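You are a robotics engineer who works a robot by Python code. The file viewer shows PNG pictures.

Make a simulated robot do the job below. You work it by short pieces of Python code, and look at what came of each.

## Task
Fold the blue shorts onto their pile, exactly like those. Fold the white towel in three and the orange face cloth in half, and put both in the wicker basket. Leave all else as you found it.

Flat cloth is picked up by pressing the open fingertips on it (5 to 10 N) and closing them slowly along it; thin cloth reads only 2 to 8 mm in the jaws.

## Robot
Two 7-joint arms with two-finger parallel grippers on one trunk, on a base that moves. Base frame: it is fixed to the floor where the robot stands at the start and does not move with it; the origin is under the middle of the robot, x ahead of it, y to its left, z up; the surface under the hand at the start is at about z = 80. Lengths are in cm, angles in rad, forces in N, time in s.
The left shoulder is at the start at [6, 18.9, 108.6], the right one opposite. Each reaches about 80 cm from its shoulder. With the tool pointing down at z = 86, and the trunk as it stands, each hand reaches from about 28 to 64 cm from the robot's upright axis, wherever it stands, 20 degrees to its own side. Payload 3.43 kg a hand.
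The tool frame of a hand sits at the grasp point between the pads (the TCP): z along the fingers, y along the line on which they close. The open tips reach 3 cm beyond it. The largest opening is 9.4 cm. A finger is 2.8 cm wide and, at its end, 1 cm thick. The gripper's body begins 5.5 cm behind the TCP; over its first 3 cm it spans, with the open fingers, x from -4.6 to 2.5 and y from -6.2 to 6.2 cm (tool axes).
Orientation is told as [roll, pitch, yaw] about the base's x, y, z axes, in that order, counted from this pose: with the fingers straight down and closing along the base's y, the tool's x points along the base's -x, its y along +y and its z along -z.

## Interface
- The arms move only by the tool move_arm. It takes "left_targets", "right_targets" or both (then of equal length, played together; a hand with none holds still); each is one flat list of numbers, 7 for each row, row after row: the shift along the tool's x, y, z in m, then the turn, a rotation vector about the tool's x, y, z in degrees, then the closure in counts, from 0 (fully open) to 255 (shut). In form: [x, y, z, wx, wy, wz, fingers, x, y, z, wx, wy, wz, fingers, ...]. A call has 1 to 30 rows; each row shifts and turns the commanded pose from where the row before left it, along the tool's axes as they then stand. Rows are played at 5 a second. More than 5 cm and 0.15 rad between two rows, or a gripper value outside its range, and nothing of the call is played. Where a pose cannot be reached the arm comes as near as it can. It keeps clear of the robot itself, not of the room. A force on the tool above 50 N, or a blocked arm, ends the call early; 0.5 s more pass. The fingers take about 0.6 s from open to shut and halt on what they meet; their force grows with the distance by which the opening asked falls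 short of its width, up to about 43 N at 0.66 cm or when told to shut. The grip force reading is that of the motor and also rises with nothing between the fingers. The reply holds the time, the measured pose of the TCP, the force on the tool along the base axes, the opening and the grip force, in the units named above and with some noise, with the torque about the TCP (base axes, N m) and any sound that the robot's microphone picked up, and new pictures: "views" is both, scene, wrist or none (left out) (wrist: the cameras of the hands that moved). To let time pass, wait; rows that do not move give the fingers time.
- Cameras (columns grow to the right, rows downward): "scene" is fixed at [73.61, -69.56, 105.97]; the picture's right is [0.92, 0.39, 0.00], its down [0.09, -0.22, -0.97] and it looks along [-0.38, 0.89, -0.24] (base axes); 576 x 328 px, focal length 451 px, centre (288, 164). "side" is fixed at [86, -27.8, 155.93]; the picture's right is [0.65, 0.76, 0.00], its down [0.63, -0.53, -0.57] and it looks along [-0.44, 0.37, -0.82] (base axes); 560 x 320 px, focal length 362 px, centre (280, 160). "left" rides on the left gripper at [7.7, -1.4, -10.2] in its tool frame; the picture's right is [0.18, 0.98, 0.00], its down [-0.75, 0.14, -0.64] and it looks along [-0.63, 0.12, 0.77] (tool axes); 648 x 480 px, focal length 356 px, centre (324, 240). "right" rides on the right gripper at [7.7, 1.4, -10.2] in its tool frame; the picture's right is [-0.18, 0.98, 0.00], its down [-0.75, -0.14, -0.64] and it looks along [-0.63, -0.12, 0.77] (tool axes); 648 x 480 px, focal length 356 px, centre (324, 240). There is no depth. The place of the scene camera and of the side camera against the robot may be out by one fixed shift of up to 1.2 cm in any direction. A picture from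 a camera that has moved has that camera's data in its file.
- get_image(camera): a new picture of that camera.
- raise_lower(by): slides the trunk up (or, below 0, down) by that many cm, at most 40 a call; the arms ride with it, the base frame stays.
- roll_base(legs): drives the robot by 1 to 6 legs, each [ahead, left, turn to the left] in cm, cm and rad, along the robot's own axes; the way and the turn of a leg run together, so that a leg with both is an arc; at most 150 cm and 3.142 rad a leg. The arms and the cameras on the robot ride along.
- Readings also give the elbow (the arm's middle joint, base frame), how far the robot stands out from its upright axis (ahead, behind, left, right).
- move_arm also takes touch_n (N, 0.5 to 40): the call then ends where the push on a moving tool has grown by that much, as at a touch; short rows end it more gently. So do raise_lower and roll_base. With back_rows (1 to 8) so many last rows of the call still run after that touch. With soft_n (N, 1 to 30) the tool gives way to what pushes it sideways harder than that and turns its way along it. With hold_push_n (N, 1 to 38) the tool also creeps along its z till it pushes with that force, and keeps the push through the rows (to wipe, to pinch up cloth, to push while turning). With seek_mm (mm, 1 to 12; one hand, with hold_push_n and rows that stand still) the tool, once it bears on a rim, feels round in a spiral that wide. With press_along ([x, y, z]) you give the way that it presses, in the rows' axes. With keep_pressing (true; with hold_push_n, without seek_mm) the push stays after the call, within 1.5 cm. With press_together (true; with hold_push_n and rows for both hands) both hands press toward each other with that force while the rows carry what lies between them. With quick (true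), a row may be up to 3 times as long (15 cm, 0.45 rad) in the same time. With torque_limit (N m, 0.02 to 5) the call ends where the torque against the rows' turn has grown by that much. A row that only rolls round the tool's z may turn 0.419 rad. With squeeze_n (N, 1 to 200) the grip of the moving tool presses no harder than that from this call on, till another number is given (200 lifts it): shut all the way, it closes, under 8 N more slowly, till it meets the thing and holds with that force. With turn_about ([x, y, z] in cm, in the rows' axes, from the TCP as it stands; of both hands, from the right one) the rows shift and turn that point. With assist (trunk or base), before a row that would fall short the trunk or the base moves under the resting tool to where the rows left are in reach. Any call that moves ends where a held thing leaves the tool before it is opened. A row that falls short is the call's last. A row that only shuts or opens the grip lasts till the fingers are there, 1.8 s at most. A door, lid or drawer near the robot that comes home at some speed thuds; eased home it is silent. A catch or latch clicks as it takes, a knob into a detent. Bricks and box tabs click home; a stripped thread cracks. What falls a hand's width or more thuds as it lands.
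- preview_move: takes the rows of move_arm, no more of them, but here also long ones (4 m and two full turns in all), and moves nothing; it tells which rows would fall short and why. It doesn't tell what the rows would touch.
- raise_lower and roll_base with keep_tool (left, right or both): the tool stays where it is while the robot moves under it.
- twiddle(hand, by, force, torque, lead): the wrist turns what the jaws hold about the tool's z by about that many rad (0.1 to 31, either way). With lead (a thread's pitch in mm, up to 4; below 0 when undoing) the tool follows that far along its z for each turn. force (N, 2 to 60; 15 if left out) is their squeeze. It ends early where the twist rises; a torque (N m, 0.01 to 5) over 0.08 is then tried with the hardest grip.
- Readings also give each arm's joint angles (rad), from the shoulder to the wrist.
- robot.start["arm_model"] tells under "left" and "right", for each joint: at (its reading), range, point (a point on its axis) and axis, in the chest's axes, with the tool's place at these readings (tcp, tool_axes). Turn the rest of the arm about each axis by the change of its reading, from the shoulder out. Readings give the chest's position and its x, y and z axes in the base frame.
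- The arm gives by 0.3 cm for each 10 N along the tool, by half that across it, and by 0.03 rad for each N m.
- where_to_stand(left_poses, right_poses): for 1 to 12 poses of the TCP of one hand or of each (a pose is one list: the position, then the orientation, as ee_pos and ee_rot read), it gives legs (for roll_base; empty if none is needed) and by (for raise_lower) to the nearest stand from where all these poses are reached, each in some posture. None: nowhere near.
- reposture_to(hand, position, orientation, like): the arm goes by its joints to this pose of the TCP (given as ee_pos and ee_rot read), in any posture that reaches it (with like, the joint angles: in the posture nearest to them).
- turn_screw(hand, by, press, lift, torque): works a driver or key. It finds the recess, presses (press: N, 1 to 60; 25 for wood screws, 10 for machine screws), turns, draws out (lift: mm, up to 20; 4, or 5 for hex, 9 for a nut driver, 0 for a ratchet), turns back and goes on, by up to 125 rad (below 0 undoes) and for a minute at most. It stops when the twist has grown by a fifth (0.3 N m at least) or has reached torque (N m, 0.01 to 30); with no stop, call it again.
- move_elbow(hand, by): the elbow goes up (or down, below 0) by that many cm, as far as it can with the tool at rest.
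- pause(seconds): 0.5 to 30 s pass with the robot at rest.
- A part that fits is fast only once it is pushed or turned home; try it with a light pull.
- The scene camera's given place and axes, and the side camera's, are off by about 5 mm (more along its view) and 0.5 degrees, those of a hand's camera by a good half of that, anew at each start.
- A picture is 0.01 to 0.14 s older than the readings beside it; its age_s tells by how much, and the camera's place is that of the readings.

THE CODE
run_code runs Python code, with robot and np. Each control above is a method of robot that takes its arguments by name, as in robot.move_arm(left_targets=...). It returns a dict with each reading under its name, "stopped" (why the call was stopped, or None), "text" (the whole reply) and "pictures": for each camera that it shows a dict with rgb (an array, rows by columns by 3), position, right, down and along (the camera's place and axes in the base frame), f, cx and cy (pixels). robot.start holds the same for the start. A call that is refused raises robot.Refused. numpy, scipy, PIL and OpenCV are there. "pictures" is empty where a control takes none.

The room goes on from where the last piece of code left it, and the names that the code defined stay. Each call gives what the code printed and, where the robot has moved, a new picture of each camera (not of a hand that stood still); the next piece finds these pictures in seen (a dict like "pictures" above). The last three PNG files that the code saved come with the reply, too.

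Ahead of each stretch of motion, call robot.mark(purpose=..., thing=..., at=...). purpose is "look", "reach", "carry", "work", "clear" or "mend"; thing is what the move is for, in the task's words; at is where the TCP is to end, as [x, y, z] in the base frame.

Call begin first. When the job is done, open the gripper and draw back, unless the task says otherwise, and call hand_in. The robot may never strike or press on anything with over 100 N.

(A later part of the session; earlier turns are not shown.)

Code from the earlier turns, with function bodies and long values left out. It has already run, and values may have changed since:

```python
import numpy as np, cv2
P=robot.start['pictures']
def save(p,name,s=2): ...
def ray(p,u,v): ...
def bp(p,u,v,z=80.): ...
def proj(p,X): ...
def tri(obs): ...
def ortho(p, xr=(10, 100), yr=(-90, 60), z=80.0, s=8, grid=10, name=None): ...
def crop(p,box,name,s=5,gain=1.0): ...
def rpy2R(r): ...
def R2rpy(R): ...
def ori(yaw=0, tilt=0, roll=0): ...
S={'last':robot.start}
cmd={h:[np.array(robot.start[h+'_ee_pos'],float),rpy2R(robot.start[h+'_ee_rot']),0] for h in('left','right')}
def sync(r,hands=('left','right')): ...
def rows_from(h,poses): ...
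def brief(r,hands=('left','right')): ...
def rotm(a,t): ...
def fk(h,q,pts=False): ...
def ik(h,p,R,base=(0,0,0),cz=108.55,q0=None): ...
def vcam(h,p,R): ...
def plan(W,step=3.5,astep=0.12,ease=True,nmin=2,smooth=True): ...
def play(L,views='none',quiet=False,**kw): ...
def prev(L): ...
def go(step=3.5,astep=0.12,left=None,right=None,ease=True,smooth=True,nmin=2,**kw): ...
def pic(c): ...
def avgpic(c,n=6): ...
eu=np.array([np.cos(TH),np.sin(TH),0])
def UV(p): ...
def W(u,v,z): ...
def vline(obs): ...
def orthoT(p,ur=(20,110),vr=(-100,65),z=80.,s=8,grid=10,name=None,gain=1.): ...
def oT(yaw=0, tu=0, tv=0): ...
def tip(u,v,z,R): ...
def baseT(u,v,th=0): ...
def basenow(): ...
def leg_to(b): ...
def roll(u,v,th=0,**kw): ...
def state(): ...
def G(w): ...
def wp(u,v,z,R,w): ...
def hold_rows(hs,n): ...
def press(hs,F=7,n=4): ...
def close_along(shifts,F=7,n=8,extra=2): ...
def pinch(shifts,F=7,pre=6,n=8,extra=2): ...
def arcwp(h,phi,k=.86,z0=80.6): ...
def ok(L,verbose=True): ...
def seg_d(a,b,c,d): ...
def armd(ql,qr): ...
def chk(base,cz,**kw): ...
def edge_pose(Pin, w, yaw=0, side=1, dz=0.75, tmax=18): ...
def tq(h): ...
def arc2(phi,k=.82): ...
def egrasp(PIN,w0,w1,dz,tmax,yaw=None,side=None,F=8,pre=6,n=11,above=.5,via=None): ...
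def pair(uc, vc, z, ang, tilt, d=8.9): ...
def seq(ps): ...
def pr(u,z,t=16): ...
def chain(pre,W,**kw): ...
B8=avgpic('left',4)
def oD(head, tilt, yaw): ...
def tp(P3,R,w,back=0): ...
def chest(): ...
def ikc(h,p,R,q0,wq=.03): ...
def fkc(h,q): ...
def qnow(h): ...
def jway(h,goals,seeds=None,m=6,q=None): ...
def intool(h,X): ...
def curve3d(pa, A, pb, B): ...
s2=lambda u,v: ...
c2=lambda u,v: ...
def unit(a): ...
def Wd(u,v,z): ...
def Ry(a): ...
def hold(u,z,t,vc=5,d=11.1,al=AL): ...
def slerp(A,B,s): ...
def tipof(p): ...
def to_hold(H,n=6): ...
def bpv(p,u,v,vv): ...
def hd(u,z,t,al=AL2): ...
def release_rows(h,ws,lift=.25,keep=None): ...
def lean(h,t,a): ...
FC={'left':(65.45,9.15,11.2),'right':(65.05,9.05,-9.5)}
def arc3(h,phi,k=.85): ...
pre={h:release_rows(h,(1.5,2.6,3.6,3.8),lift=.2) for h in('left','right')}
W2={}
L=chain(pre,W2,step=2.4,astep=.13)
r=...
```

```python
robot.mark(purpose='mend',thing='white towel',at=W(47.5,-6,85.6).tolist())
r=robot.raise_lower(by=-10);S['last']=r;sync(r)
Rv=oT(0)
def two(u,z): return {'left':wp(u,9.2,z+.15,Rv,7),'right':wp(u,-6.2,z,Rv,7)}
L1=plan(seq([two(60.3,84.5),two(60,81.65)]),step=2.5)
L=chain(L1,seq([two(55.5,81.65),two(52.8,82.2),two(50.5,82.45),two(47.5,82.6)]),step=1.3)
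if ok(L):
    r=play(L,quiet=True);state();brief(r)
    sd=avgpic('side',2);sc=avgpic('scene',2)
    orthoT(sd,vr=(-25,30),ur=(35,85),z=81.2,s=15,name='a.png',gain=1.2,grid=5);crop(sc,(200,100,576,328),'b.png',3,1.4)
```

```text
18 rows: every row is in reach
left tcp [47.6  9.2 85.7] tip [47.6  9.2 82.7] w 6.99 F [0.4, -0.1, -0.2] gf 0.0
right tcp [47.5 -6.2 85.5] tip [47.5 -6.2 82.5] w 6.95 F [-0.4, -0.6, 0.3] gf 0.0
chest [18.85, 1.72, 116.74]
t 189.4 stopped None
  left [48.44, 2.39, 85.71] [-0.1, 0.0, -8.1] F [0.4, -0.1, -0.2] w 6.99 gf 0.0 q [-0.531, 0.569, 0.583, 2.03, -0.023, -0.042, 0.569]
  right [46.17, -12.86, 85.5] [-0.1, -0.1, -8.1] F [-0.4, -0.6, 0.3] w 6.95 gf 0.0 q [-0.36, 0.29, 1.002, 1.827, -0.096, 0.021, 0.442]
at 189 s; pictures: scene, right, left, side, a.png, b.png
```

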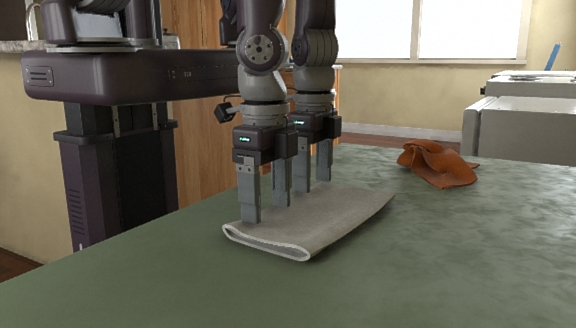

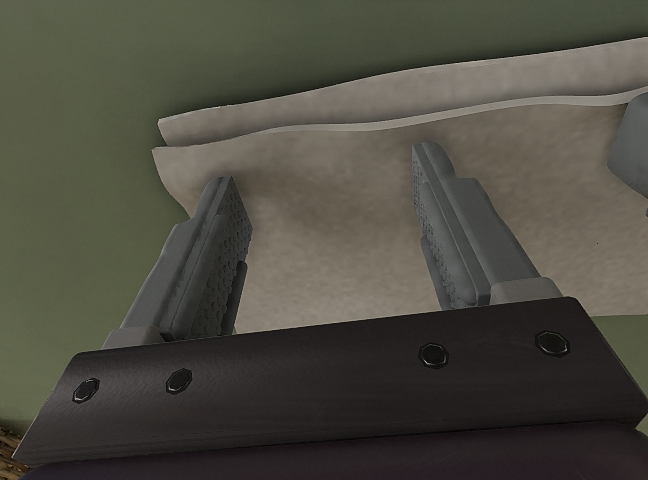

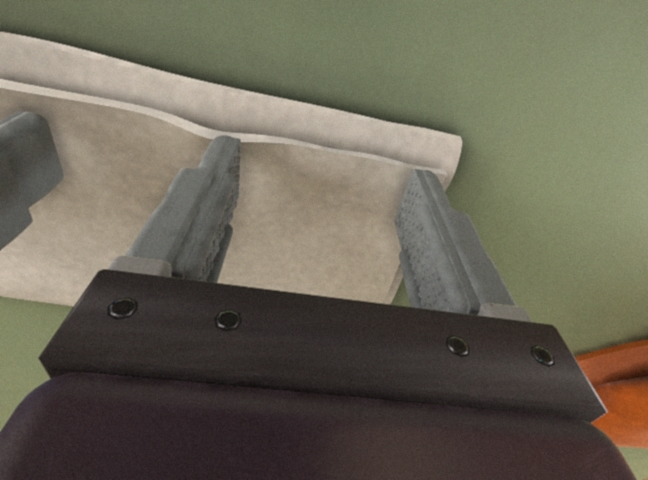

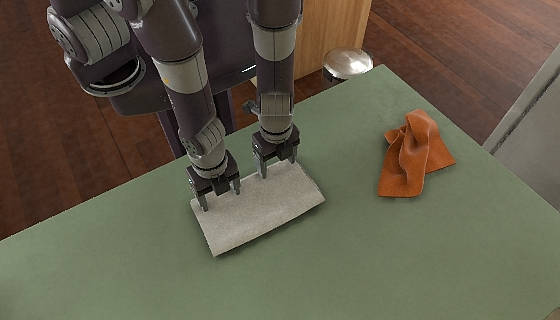

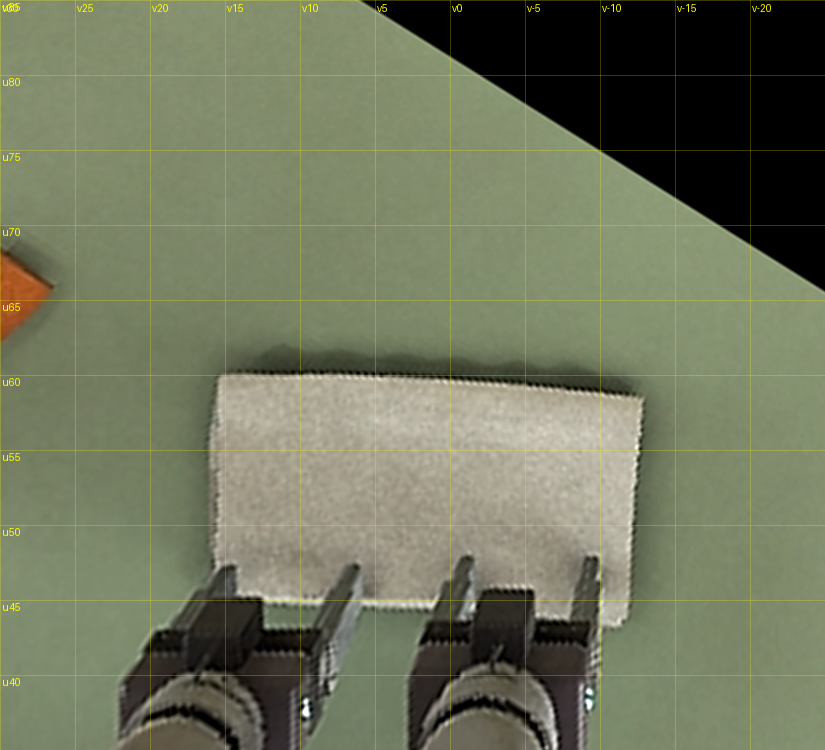

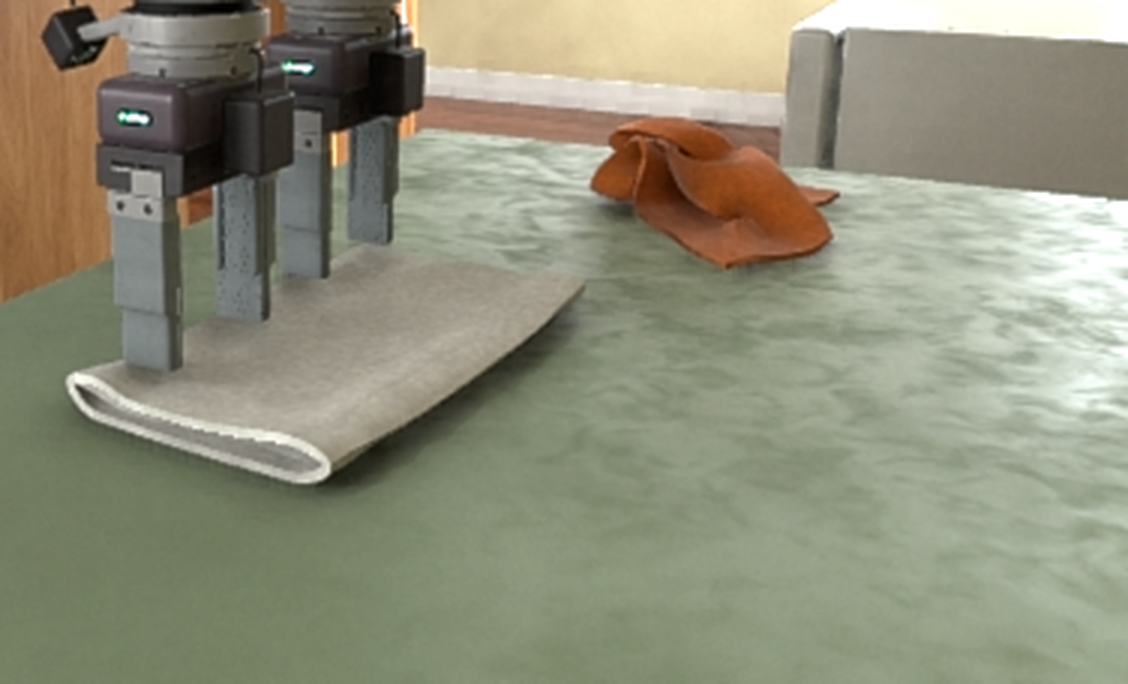

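```python
sync(S['last'])
PIN={'left':W(52.9,10.7,81.15),'right':W(51.3,-7.9,81.0)};YW={'left':0,'right':-3};SD={'left':1,'right':-1}
Wp={h:[(cmd[h][0]+[0,0,2.5]+1*eu,cmd[h][1],cmd[h][2]),edge_pose(PIN[h]+[0,0,4.5],6.3,YW[h],SD[h],1.0,16)] for h in PIN}
L=plan(Wp,step=2.5)
robot.mark(purpose='reach',thing='white towel',at=W(51.3,-9,84).tolist())
if ok(L):
    r=play(L,quiet=True);state();brief(r)
    sd=avgpic('side',2);sc=avgpic('scene',2);A9=avgpic('right',2);B9=avgpic('left',2)
    crop(sc,(180,130,440,290),'a.png',4,1.4)
    orthoT(A9,vr=(-20,5),ur=(40,65),z=81,s=24,name='b.png',gain=1.2,grid=5);orthoT(B9,vr=(-3,22),ur=(40,65),z=81,s=24,name='c.png',gain=1.,grid=5)
```

```text
6 rows: every row is in reach
left tcp [52.8 14.2 88.2] tip [52.8 13.8 85.2] w 6.42 F [0.3, 0.1, -0.2] gf 0.2
right tcp [ 51.1 -11.5  88. ] tip [ 51.1 -11.   85.1] w 6.27 F [-0.6, -0.3, -0.4] gf 0.1
chest [18.85, 1.73, 116.38]
t 191.1 stopped None
  left [54.3, 6.6, 88.17] [-8.1, 0.1, -8.1] F [0.3, 0.1, -0.2] w 6.42 gf 0.2 q [-0.197, 0.197, 1.031, 1.681, 0.606, 0.246, -0.377]
  right [48.99, -18.54, 88.04] [8.4, 0.1, -11.1] F [-0.6, -0.3, -0.4] w 6.27 gf 0.1 q [-0.021, 0.044, 1.222, 1.628, 0.553, 0.281, -0.476]
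at 191 s; pictures: scene, right, left, side, a.png, b.png, c.png
```

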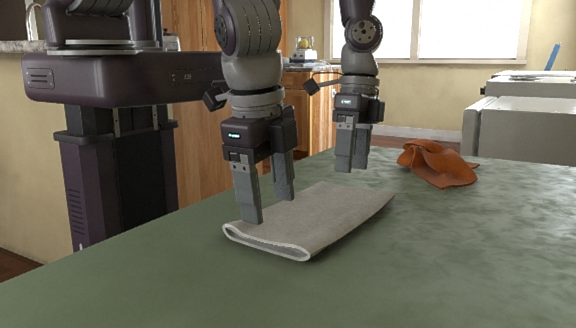

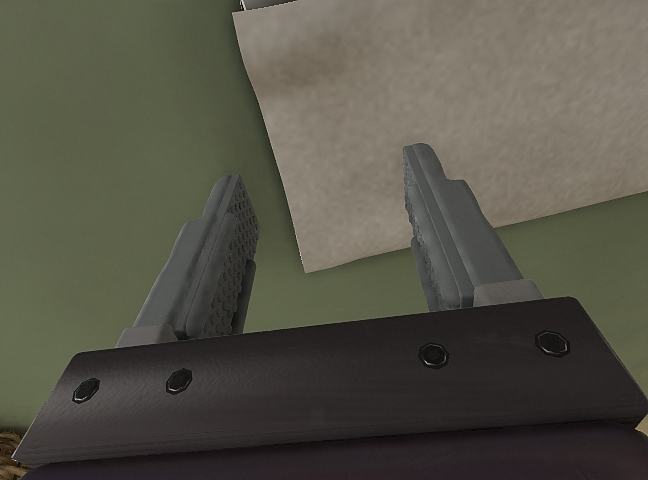

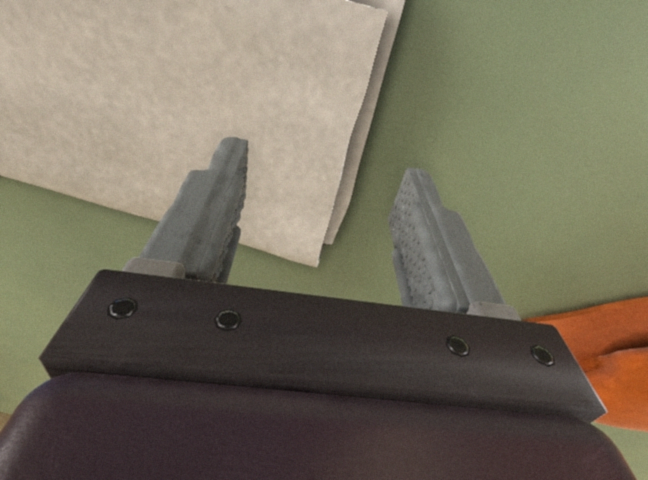

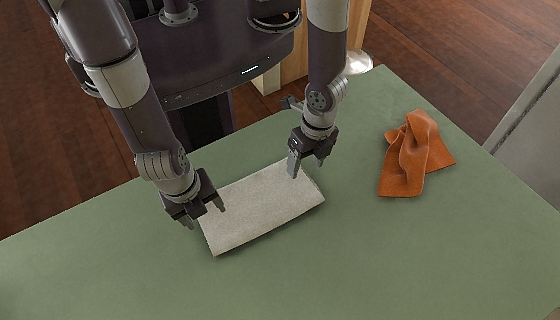

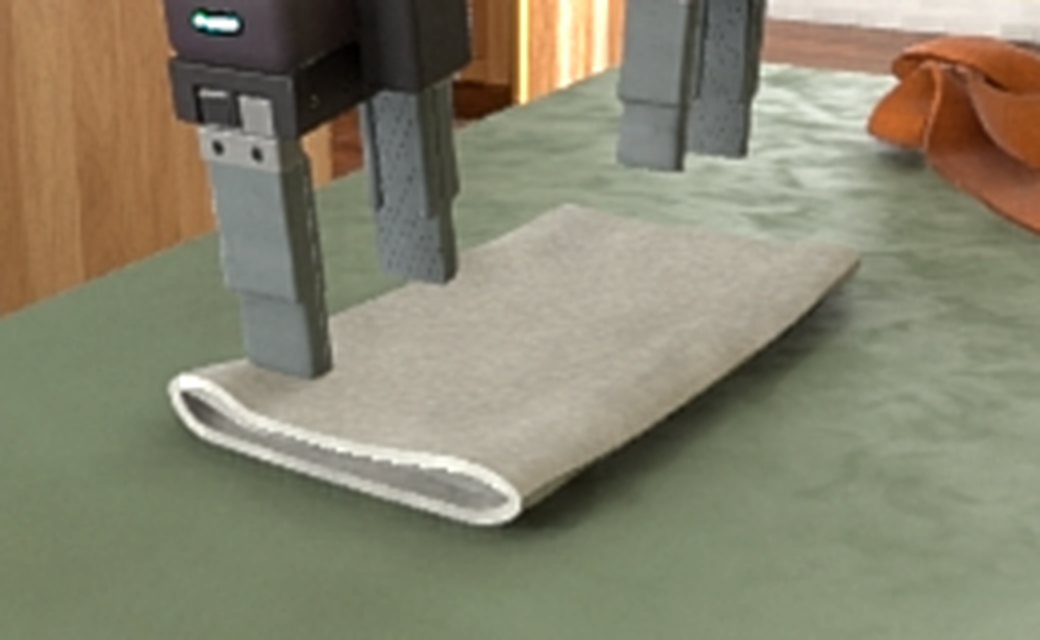

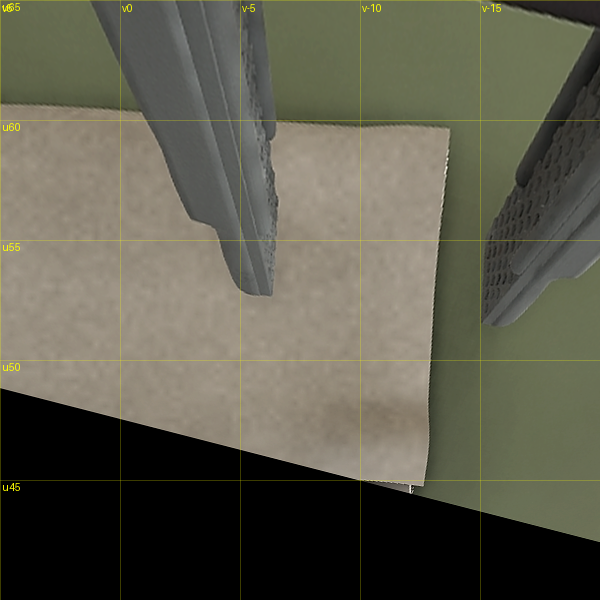

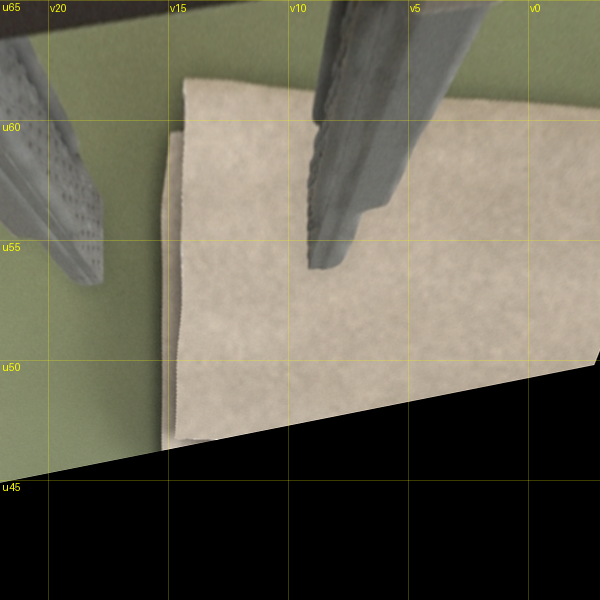

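```python
sync(S['last'])
PIN={'left':W(53.2,10.5,81.15),'right':W(51.6,-8.4,81.0)}
up=np.array([0,0,.5])
L=plan({h:[edge_pose(PIN[h]+up,5.9,YW[h],SD[h],1.0,16)] for h in PIN},step=2.2)
if ok(L):
    r=play(L,quiet=True);L={}
    for h in PIN:
        a=[edge_pose(PIN[h]+up,w,YW[h],SD[h],1.0,16) for w in np.linspace(5.9,1.6,10)]
        L[h]=[a[0]]*6+a[1:]+[(a[-1][0],a[-1][1],255)]*3
    if ok(L): r=play(L,hold_push_n=7,squeeze_n=15,quiet=True);state();print(r['stopped'])
sc=avgpic('scene',2);crop(sc,(180,130,440,290),'a.png',4,1.4)
```

```text
4 rows: every row is in reach
18 rows: every row is in reach
left tcp [53.3 11.9 83.7] tip [53.3 11.  80.8] w 1.22 F [-0.4, -0.9, 8.5] gf 12.8
right tcp [51.5 -9.8 83.5] tip [51.5 -8.9 80.6] w 1.56 F [-0.2, 1.3, 8.1] gf 12.2
chest [18.75, 1.76, 116.4]
None
at 199 s; pictures: scene, right, left, side, a.png
```

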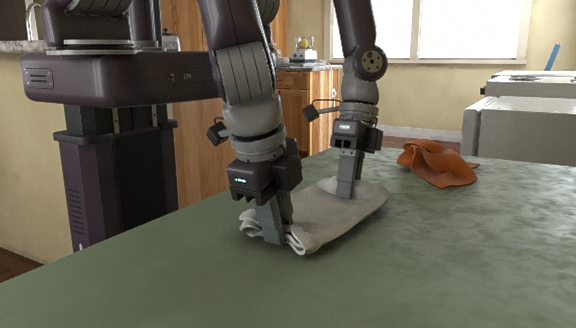

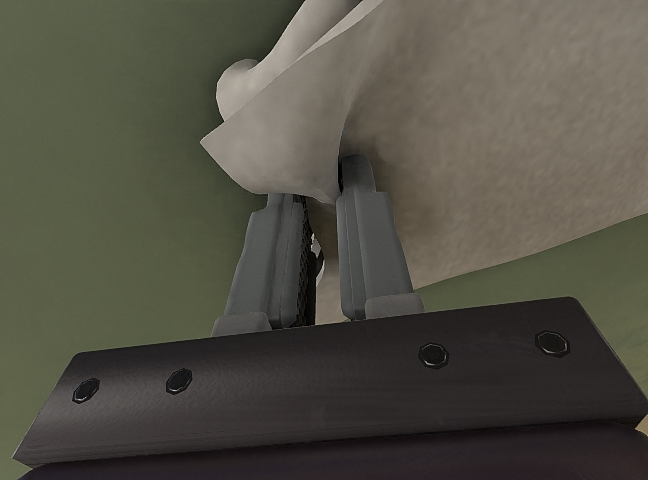

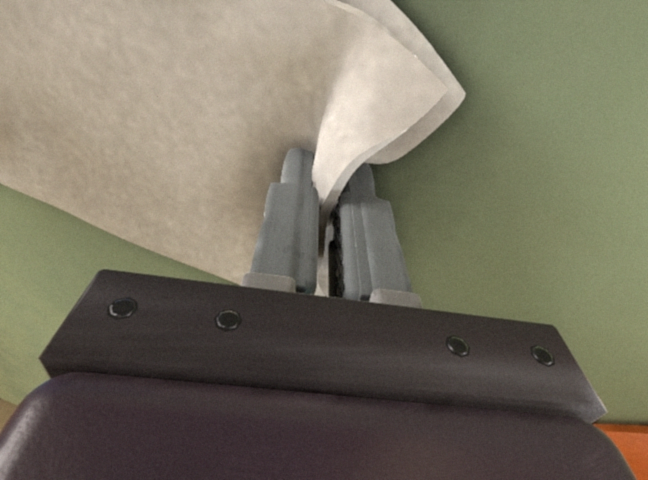

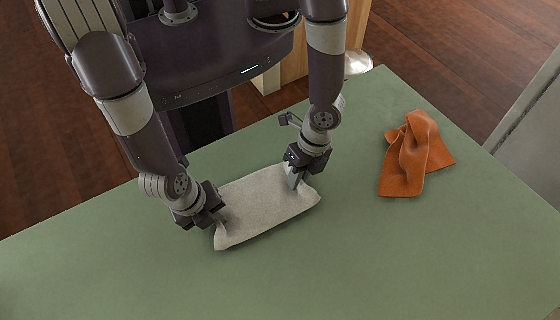

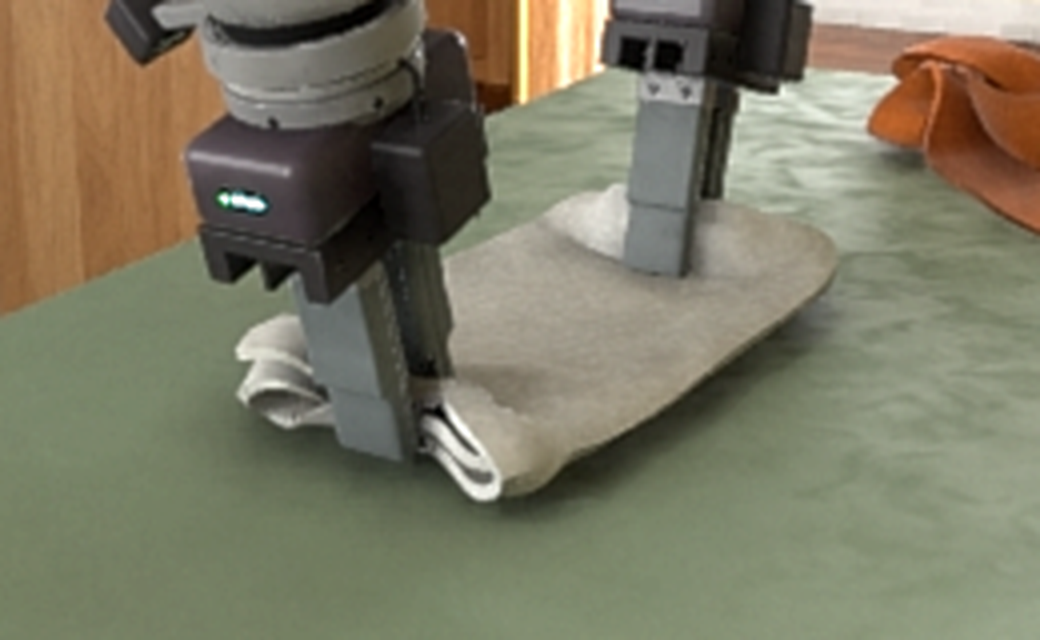

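```python
sync(S['last'])
def ham(u,vc,z,d=10.05,ln=14,w=0): return {'left':wp(u,vc+d,z,oT(0,0,-ln),w),'right':wp(u,vc-d,z,oT(0,0,ln),w)}
L=plan(seq([ham(54.5,1,88),ham(66,-2.5,97)]),step=2.6)
robot.mark(purpose='carry',thing='white towel',at=W(91.5,-72,84).tolist())
if ok(L):
    r=play(L,quiet=True);state();print(r['stopped'])
    sc=avgpic('scene',2);save(sc,'a.png',2);sd=avgpic('side',2);save(sd,'b.png',2)
```

```text
11 rows: every row is in reach
left tcp [65.9  8.2 99.6] tip [65.9  7.5 96.7] w 0.84 F [0.0, -0.8, -0.5] gf 24.0
right tcp [ 66.  -13.3  99.6] tip [ 66.  -12.6  96.7] w 1.44 F [-0.7, 0.6, -0.7] gf 12.1
chest [18.89, 1.71, 116.41]
None
at 201 s; pictures: scene, right, left, side, a.png, b.png
```

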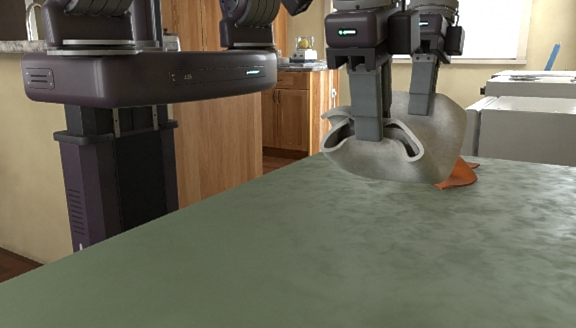

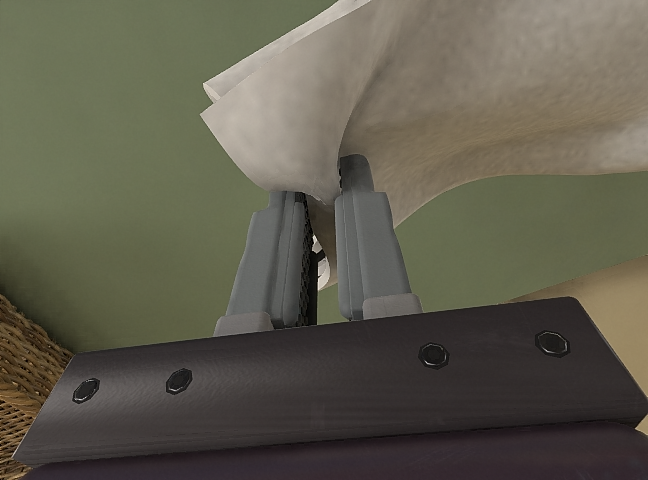

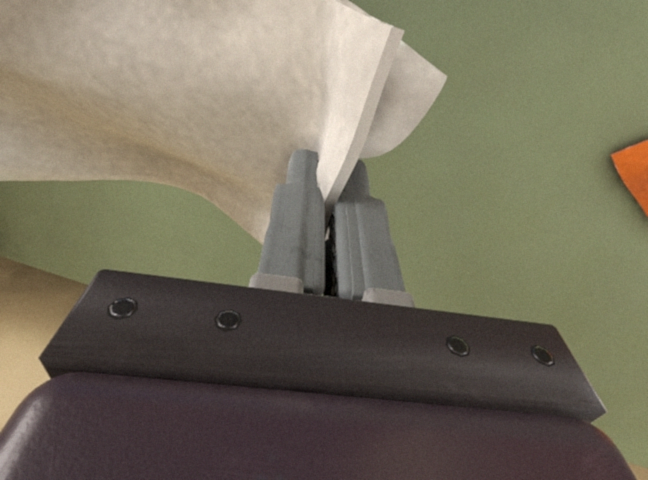

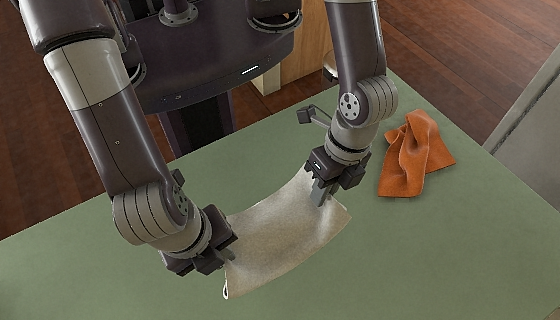

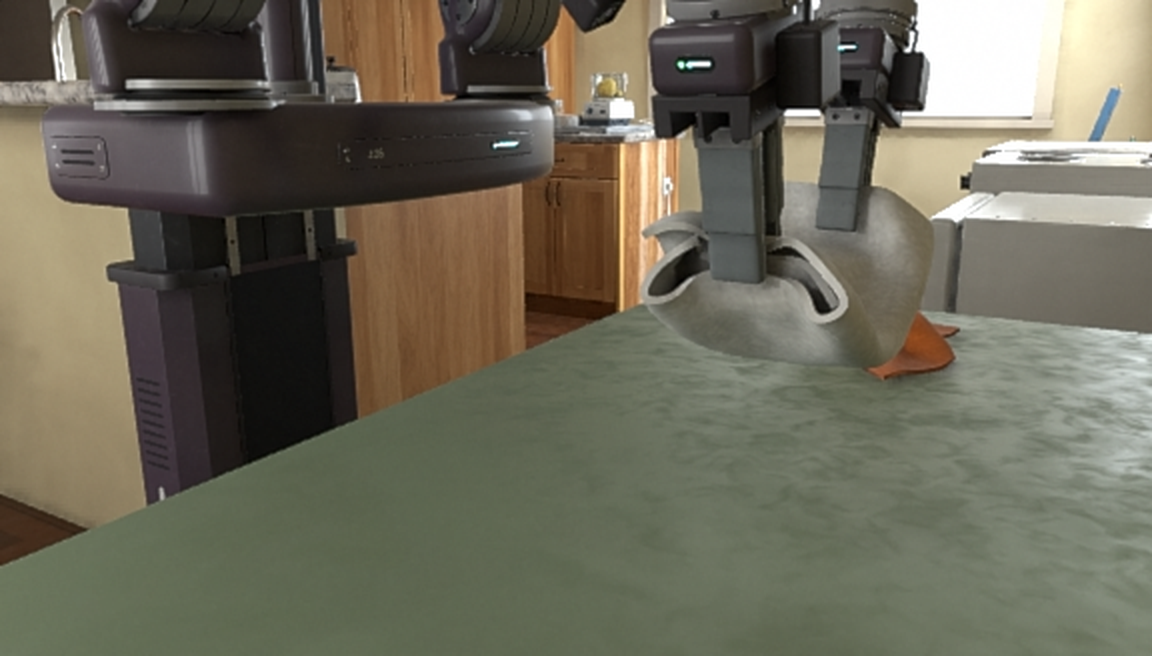

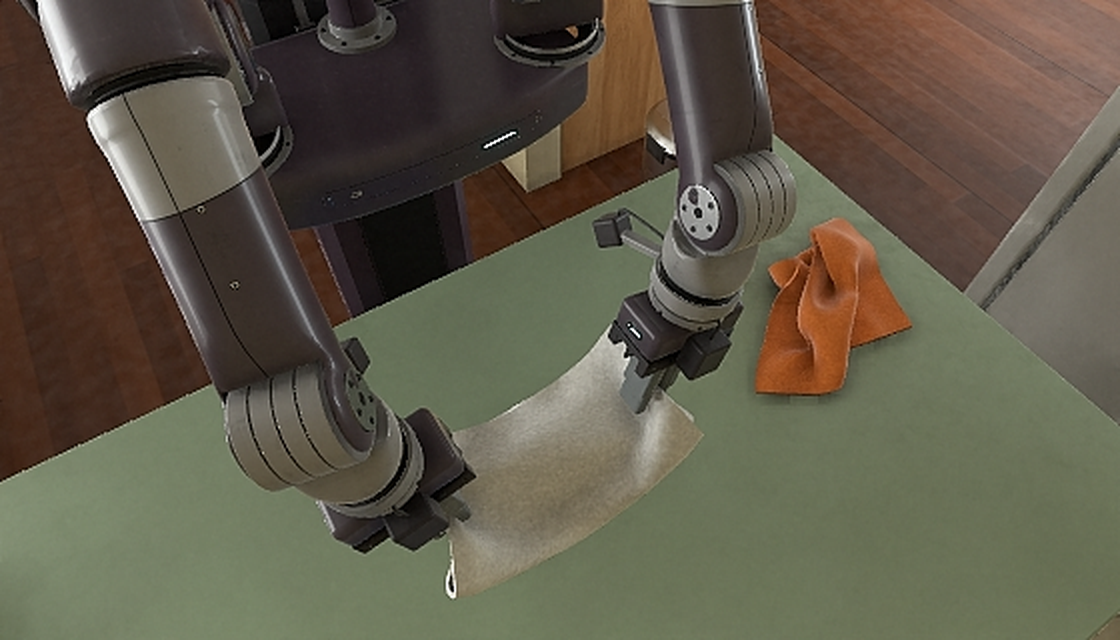

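```python
r=robot.raise_lower(by=5);S['last']=r;sync(r)
r=roll(33,-54.5);state();print(r['text'][:200])
A9=avgpic('right',2);B9=avgpic('left',2)
orthoT(A9,vr=(-100,-35),ur=(60,115),z=89.4,s=13,name='b.png',gain=1.3,grid=5);orthoT(B9,vr=(-90,-25),ur=(60,115),z=89.4,s=13,name='c.png',gain=1.,grid=5)
```

```text
base uv [ 33.  -54.1   0. ] 0.7 stopped None t 206.3
left tcp [ 80.7 -49.  104.6] tip [ 80.7 -49.7 101.6] w 0.84 F [0.5, -0.7, -0.5] gf 23.6
right tcp [ 81.3 -70.5 104.6] tip [ 81.3 -69.8 101.7] w 1.44 F [-0.3, 0.8, -0.8] gf 11.6
chest [25.41, -58.17, 121.28]
clock: 206.3
left_ee_pos: [72.96, -59.89, 104.56]
left_ee_rot: [-0.241, -0.004, -0.119]
left_force: [0.5, -0.7, -0.5]
left_ft_torque: [-0.03, 0.07, -0.05]
left_gripper_width: 0.84
left_grasp_force: 23
at 206 s; pictures: scene, right, left, side, b.png, c.png
```

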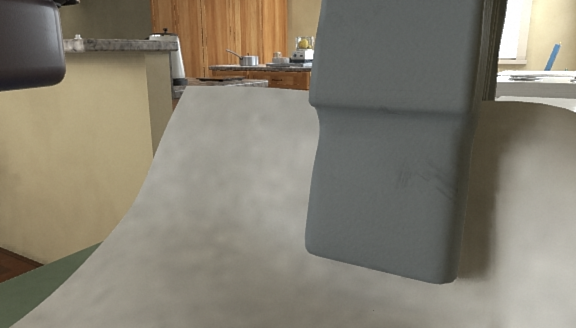

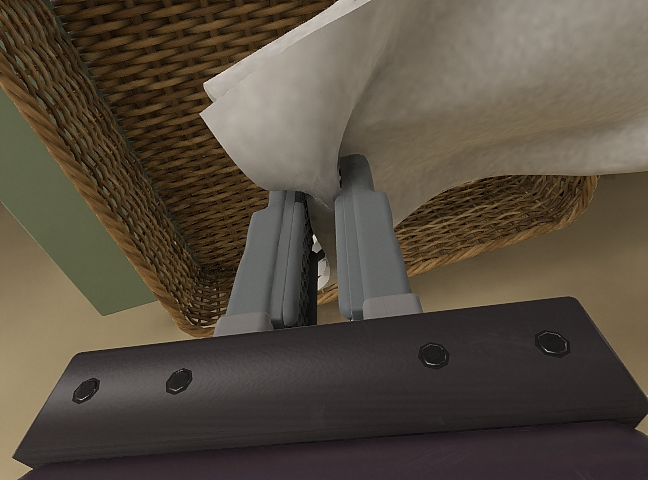

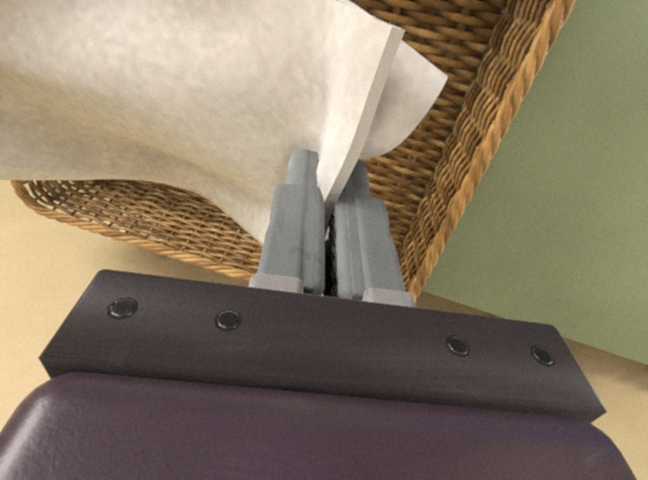

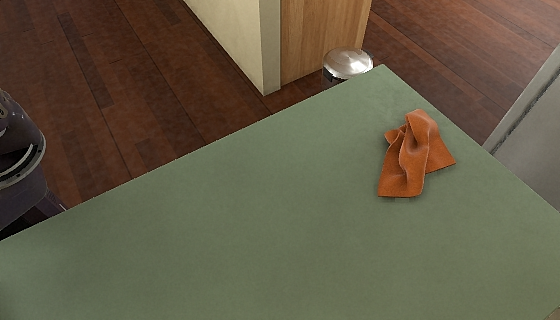

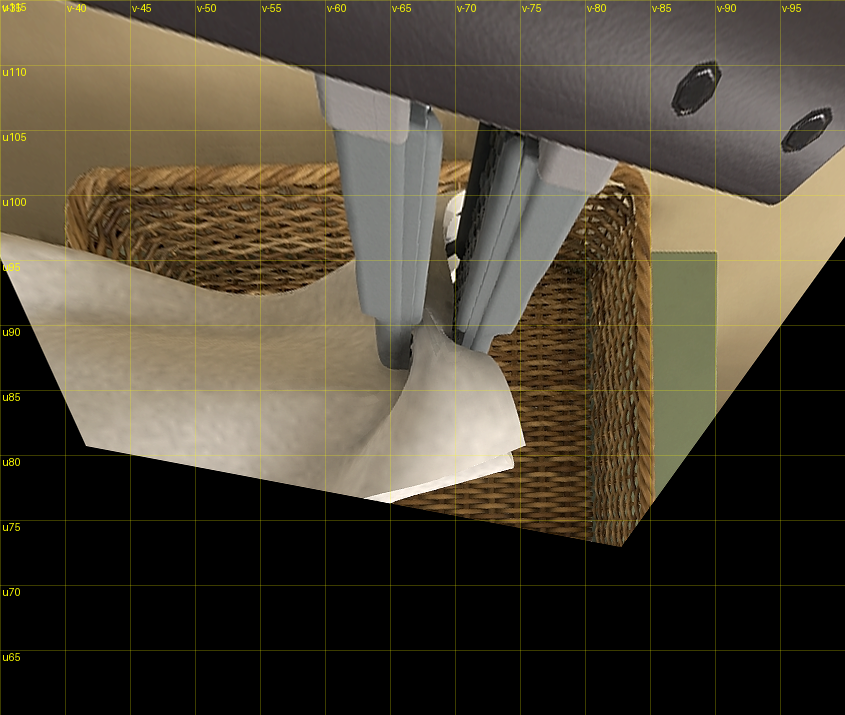

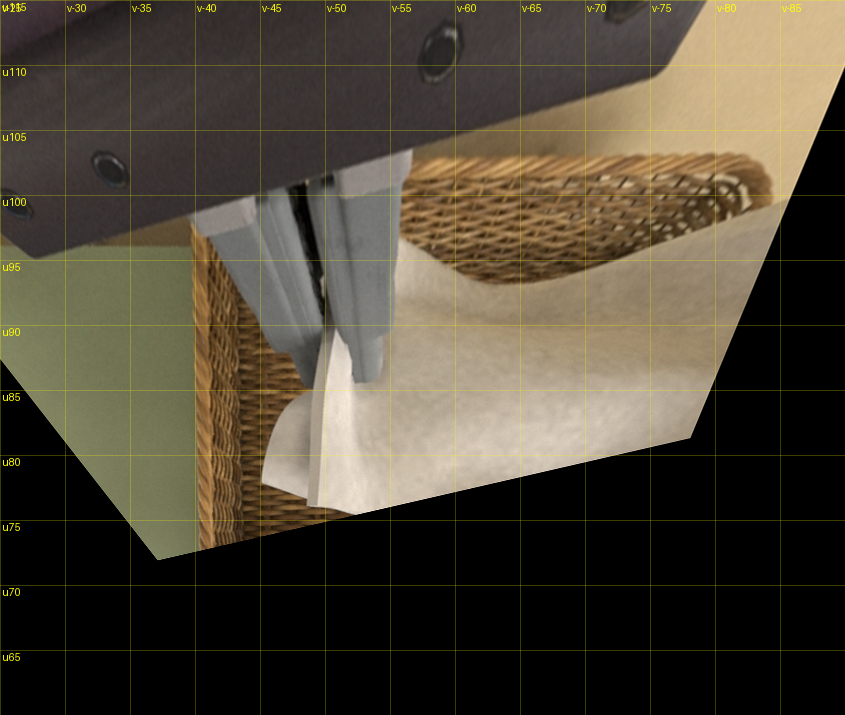

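```python
sync(S['last'])
L=plan(seq([ham(89.5,-62.4,92,10.1,13),ham(91.2,-62.6,86.5,10.3,12),ham(91.2,-62.6,82.7,10.8,10)]),step=2.4)
if ok(L):
    r=play(L,quiet=True);state();print(r['stopped']);brief(r)
```

```text
12 rows: every row is in reach
left tcp [ 91.3 -51.6  85.7] tip [ 91.3 -52.1  82.7] w 0.84 F [-0.6, -5.3, 1.6] gf 24.4
right tcp [ 91.2 -73.9  85.6] tip [ 91.2 -73.4  82.6] w 1.48 F [0.2, 5.2, -0.1] gf 13.3
chest [25.48, -58.31, 121.08]
None
t 209.2 stopped None
  left [83.12, -63.92, 85.68] [-10.5, 0.0, -7.9] F [-0.6, -5.3, 1.6] w 0.84 gf 24.4 q [-0.248, 1.292, 0.325, 0.677, 0.244, 0.815, 0.077]
  right [79.91, -86.04, 85.57] [10.7, 0.0, -8.2] F [0.2, 5.2, -0.1] w 1.48 gf 13.3 q [0.103, 1.182, 0.456, 0.723, 0.257, 0.813, -0.271]
at 209 s; pictures: scene, right, left, side
```

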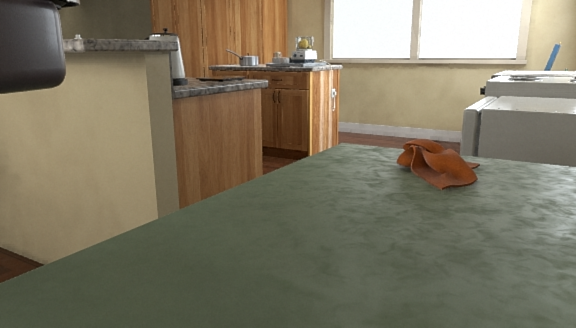

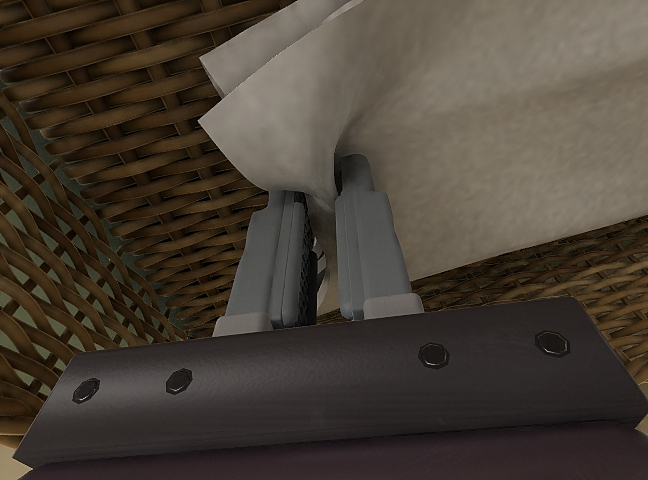

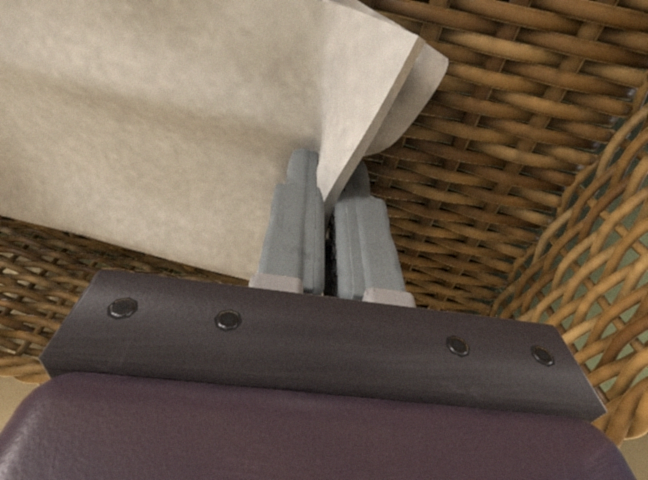

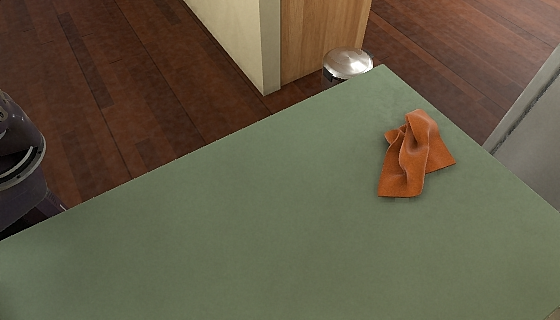

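```python
sync(S['last'])
pre=seq([ham(91.2,-62.7,82.6,10.5+(w-1.2)/2,ln,w) for w,ln in((2,9),(3,7),(4,5),(4.6,3))])
L=chain(pre,seq([ham(91,-62.7,88,12.2,2,4.6),ham(78,-60,101,12,0,6)]),step=3)
robot.mark(purpose='clear',thing='white towel',at=L['right'][-1][0].tolist())
if ok(L):
    r=play(L,squeeze_n=200,quiet=True);state();print(r['stopped'])
    A9=avgpic('right',3);B9=avgpic('left',3)
    orthoT(A9,vr=(-88,-38),ur=(72,107),z=82,s=20,name='b.png',gain=1.5,grid=5);orthoT(B9,vr=(-88,-38),ur=(72,107),z=82,s=20,name='c.png',gain=1.,grid=5)
```

```text
14 rows: every row is in reach
left tcp [ 77.9 -47.9 104. ] tip [ 77.9 -47.9 101. ] w 6.04 F [0.4, -0.3, -0.6] gf 0.0
right tcp [ 77.9 -71.9 104.1] tip [ 77.9 -71.9 101.1] w 6.08 F [-0.1, -0.6, -0.2] gf 0.2
chest [25.35, -58.27, 121.09]
None
at 213 s; pictures: scene, right, left, side, b.png, c.png
```

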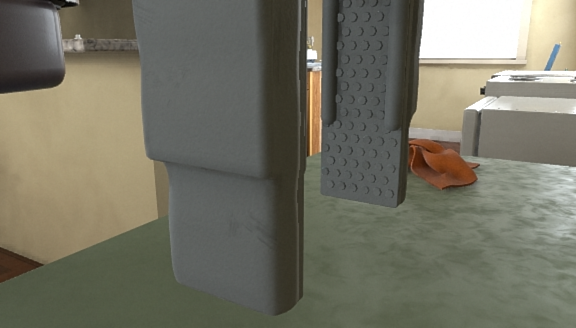

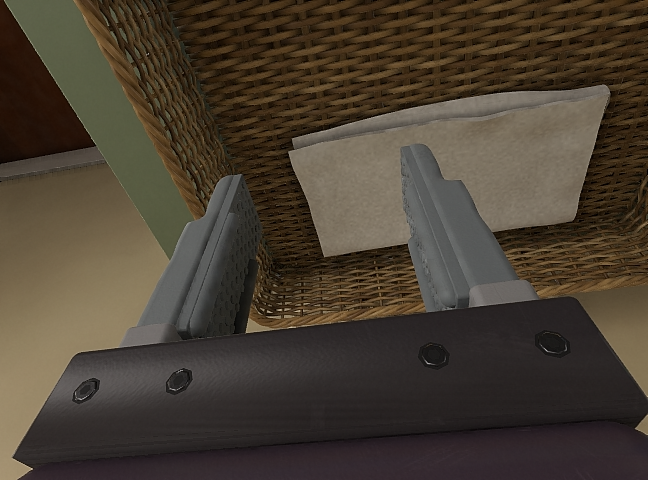

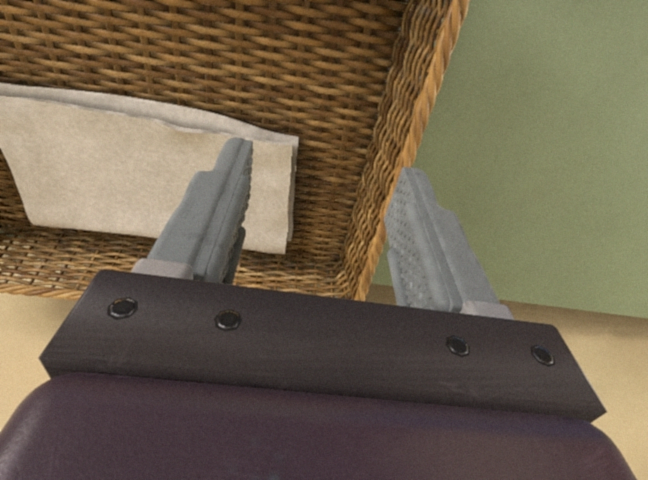

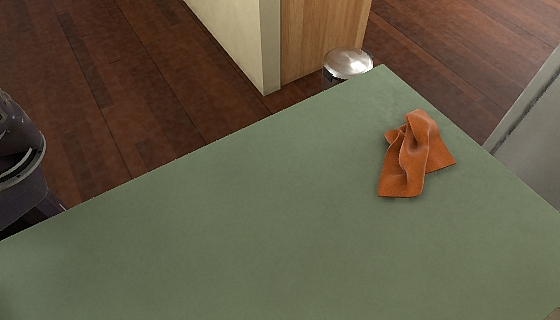

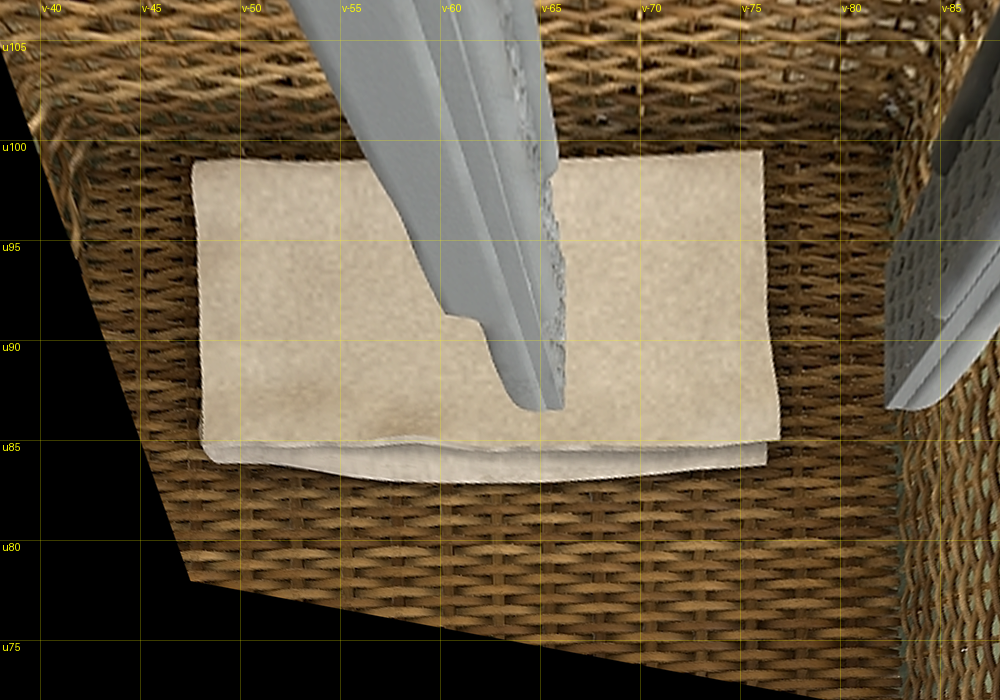

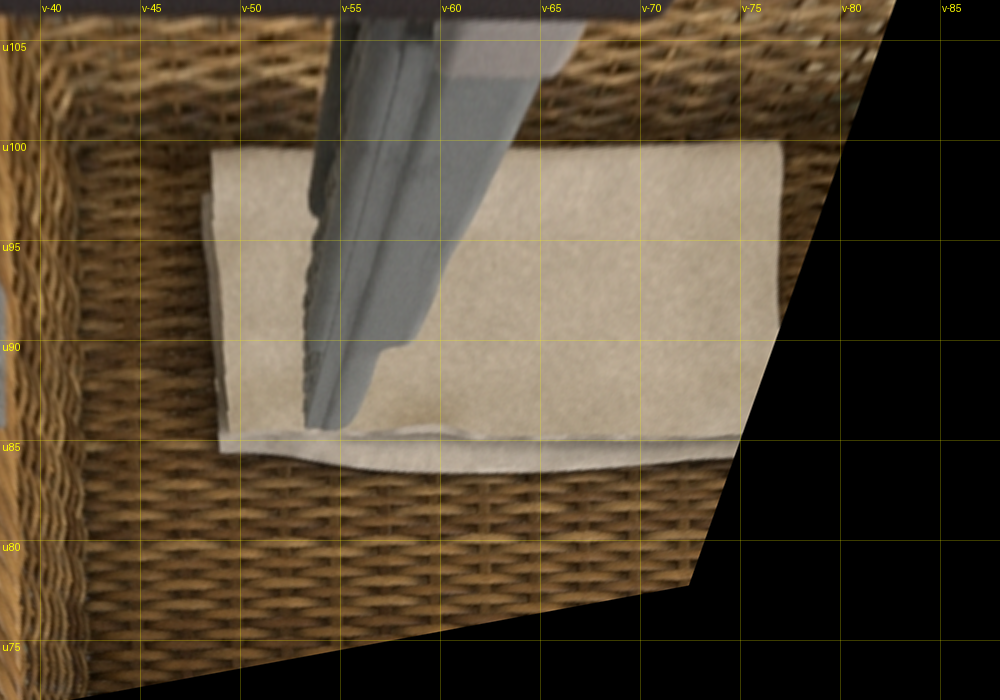

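```python
sd=avgpic('side',8);crop(sd,(365,100,470,205),'a.png',10,1.3)
crop(B8,(370,50,648,240),'b.png',5,1.1);crop(P['scene'],(385,130,490,200),'c.png',12,1.5)
```

```text
at 213 s; pictures: a.png, b.png, c.png
```

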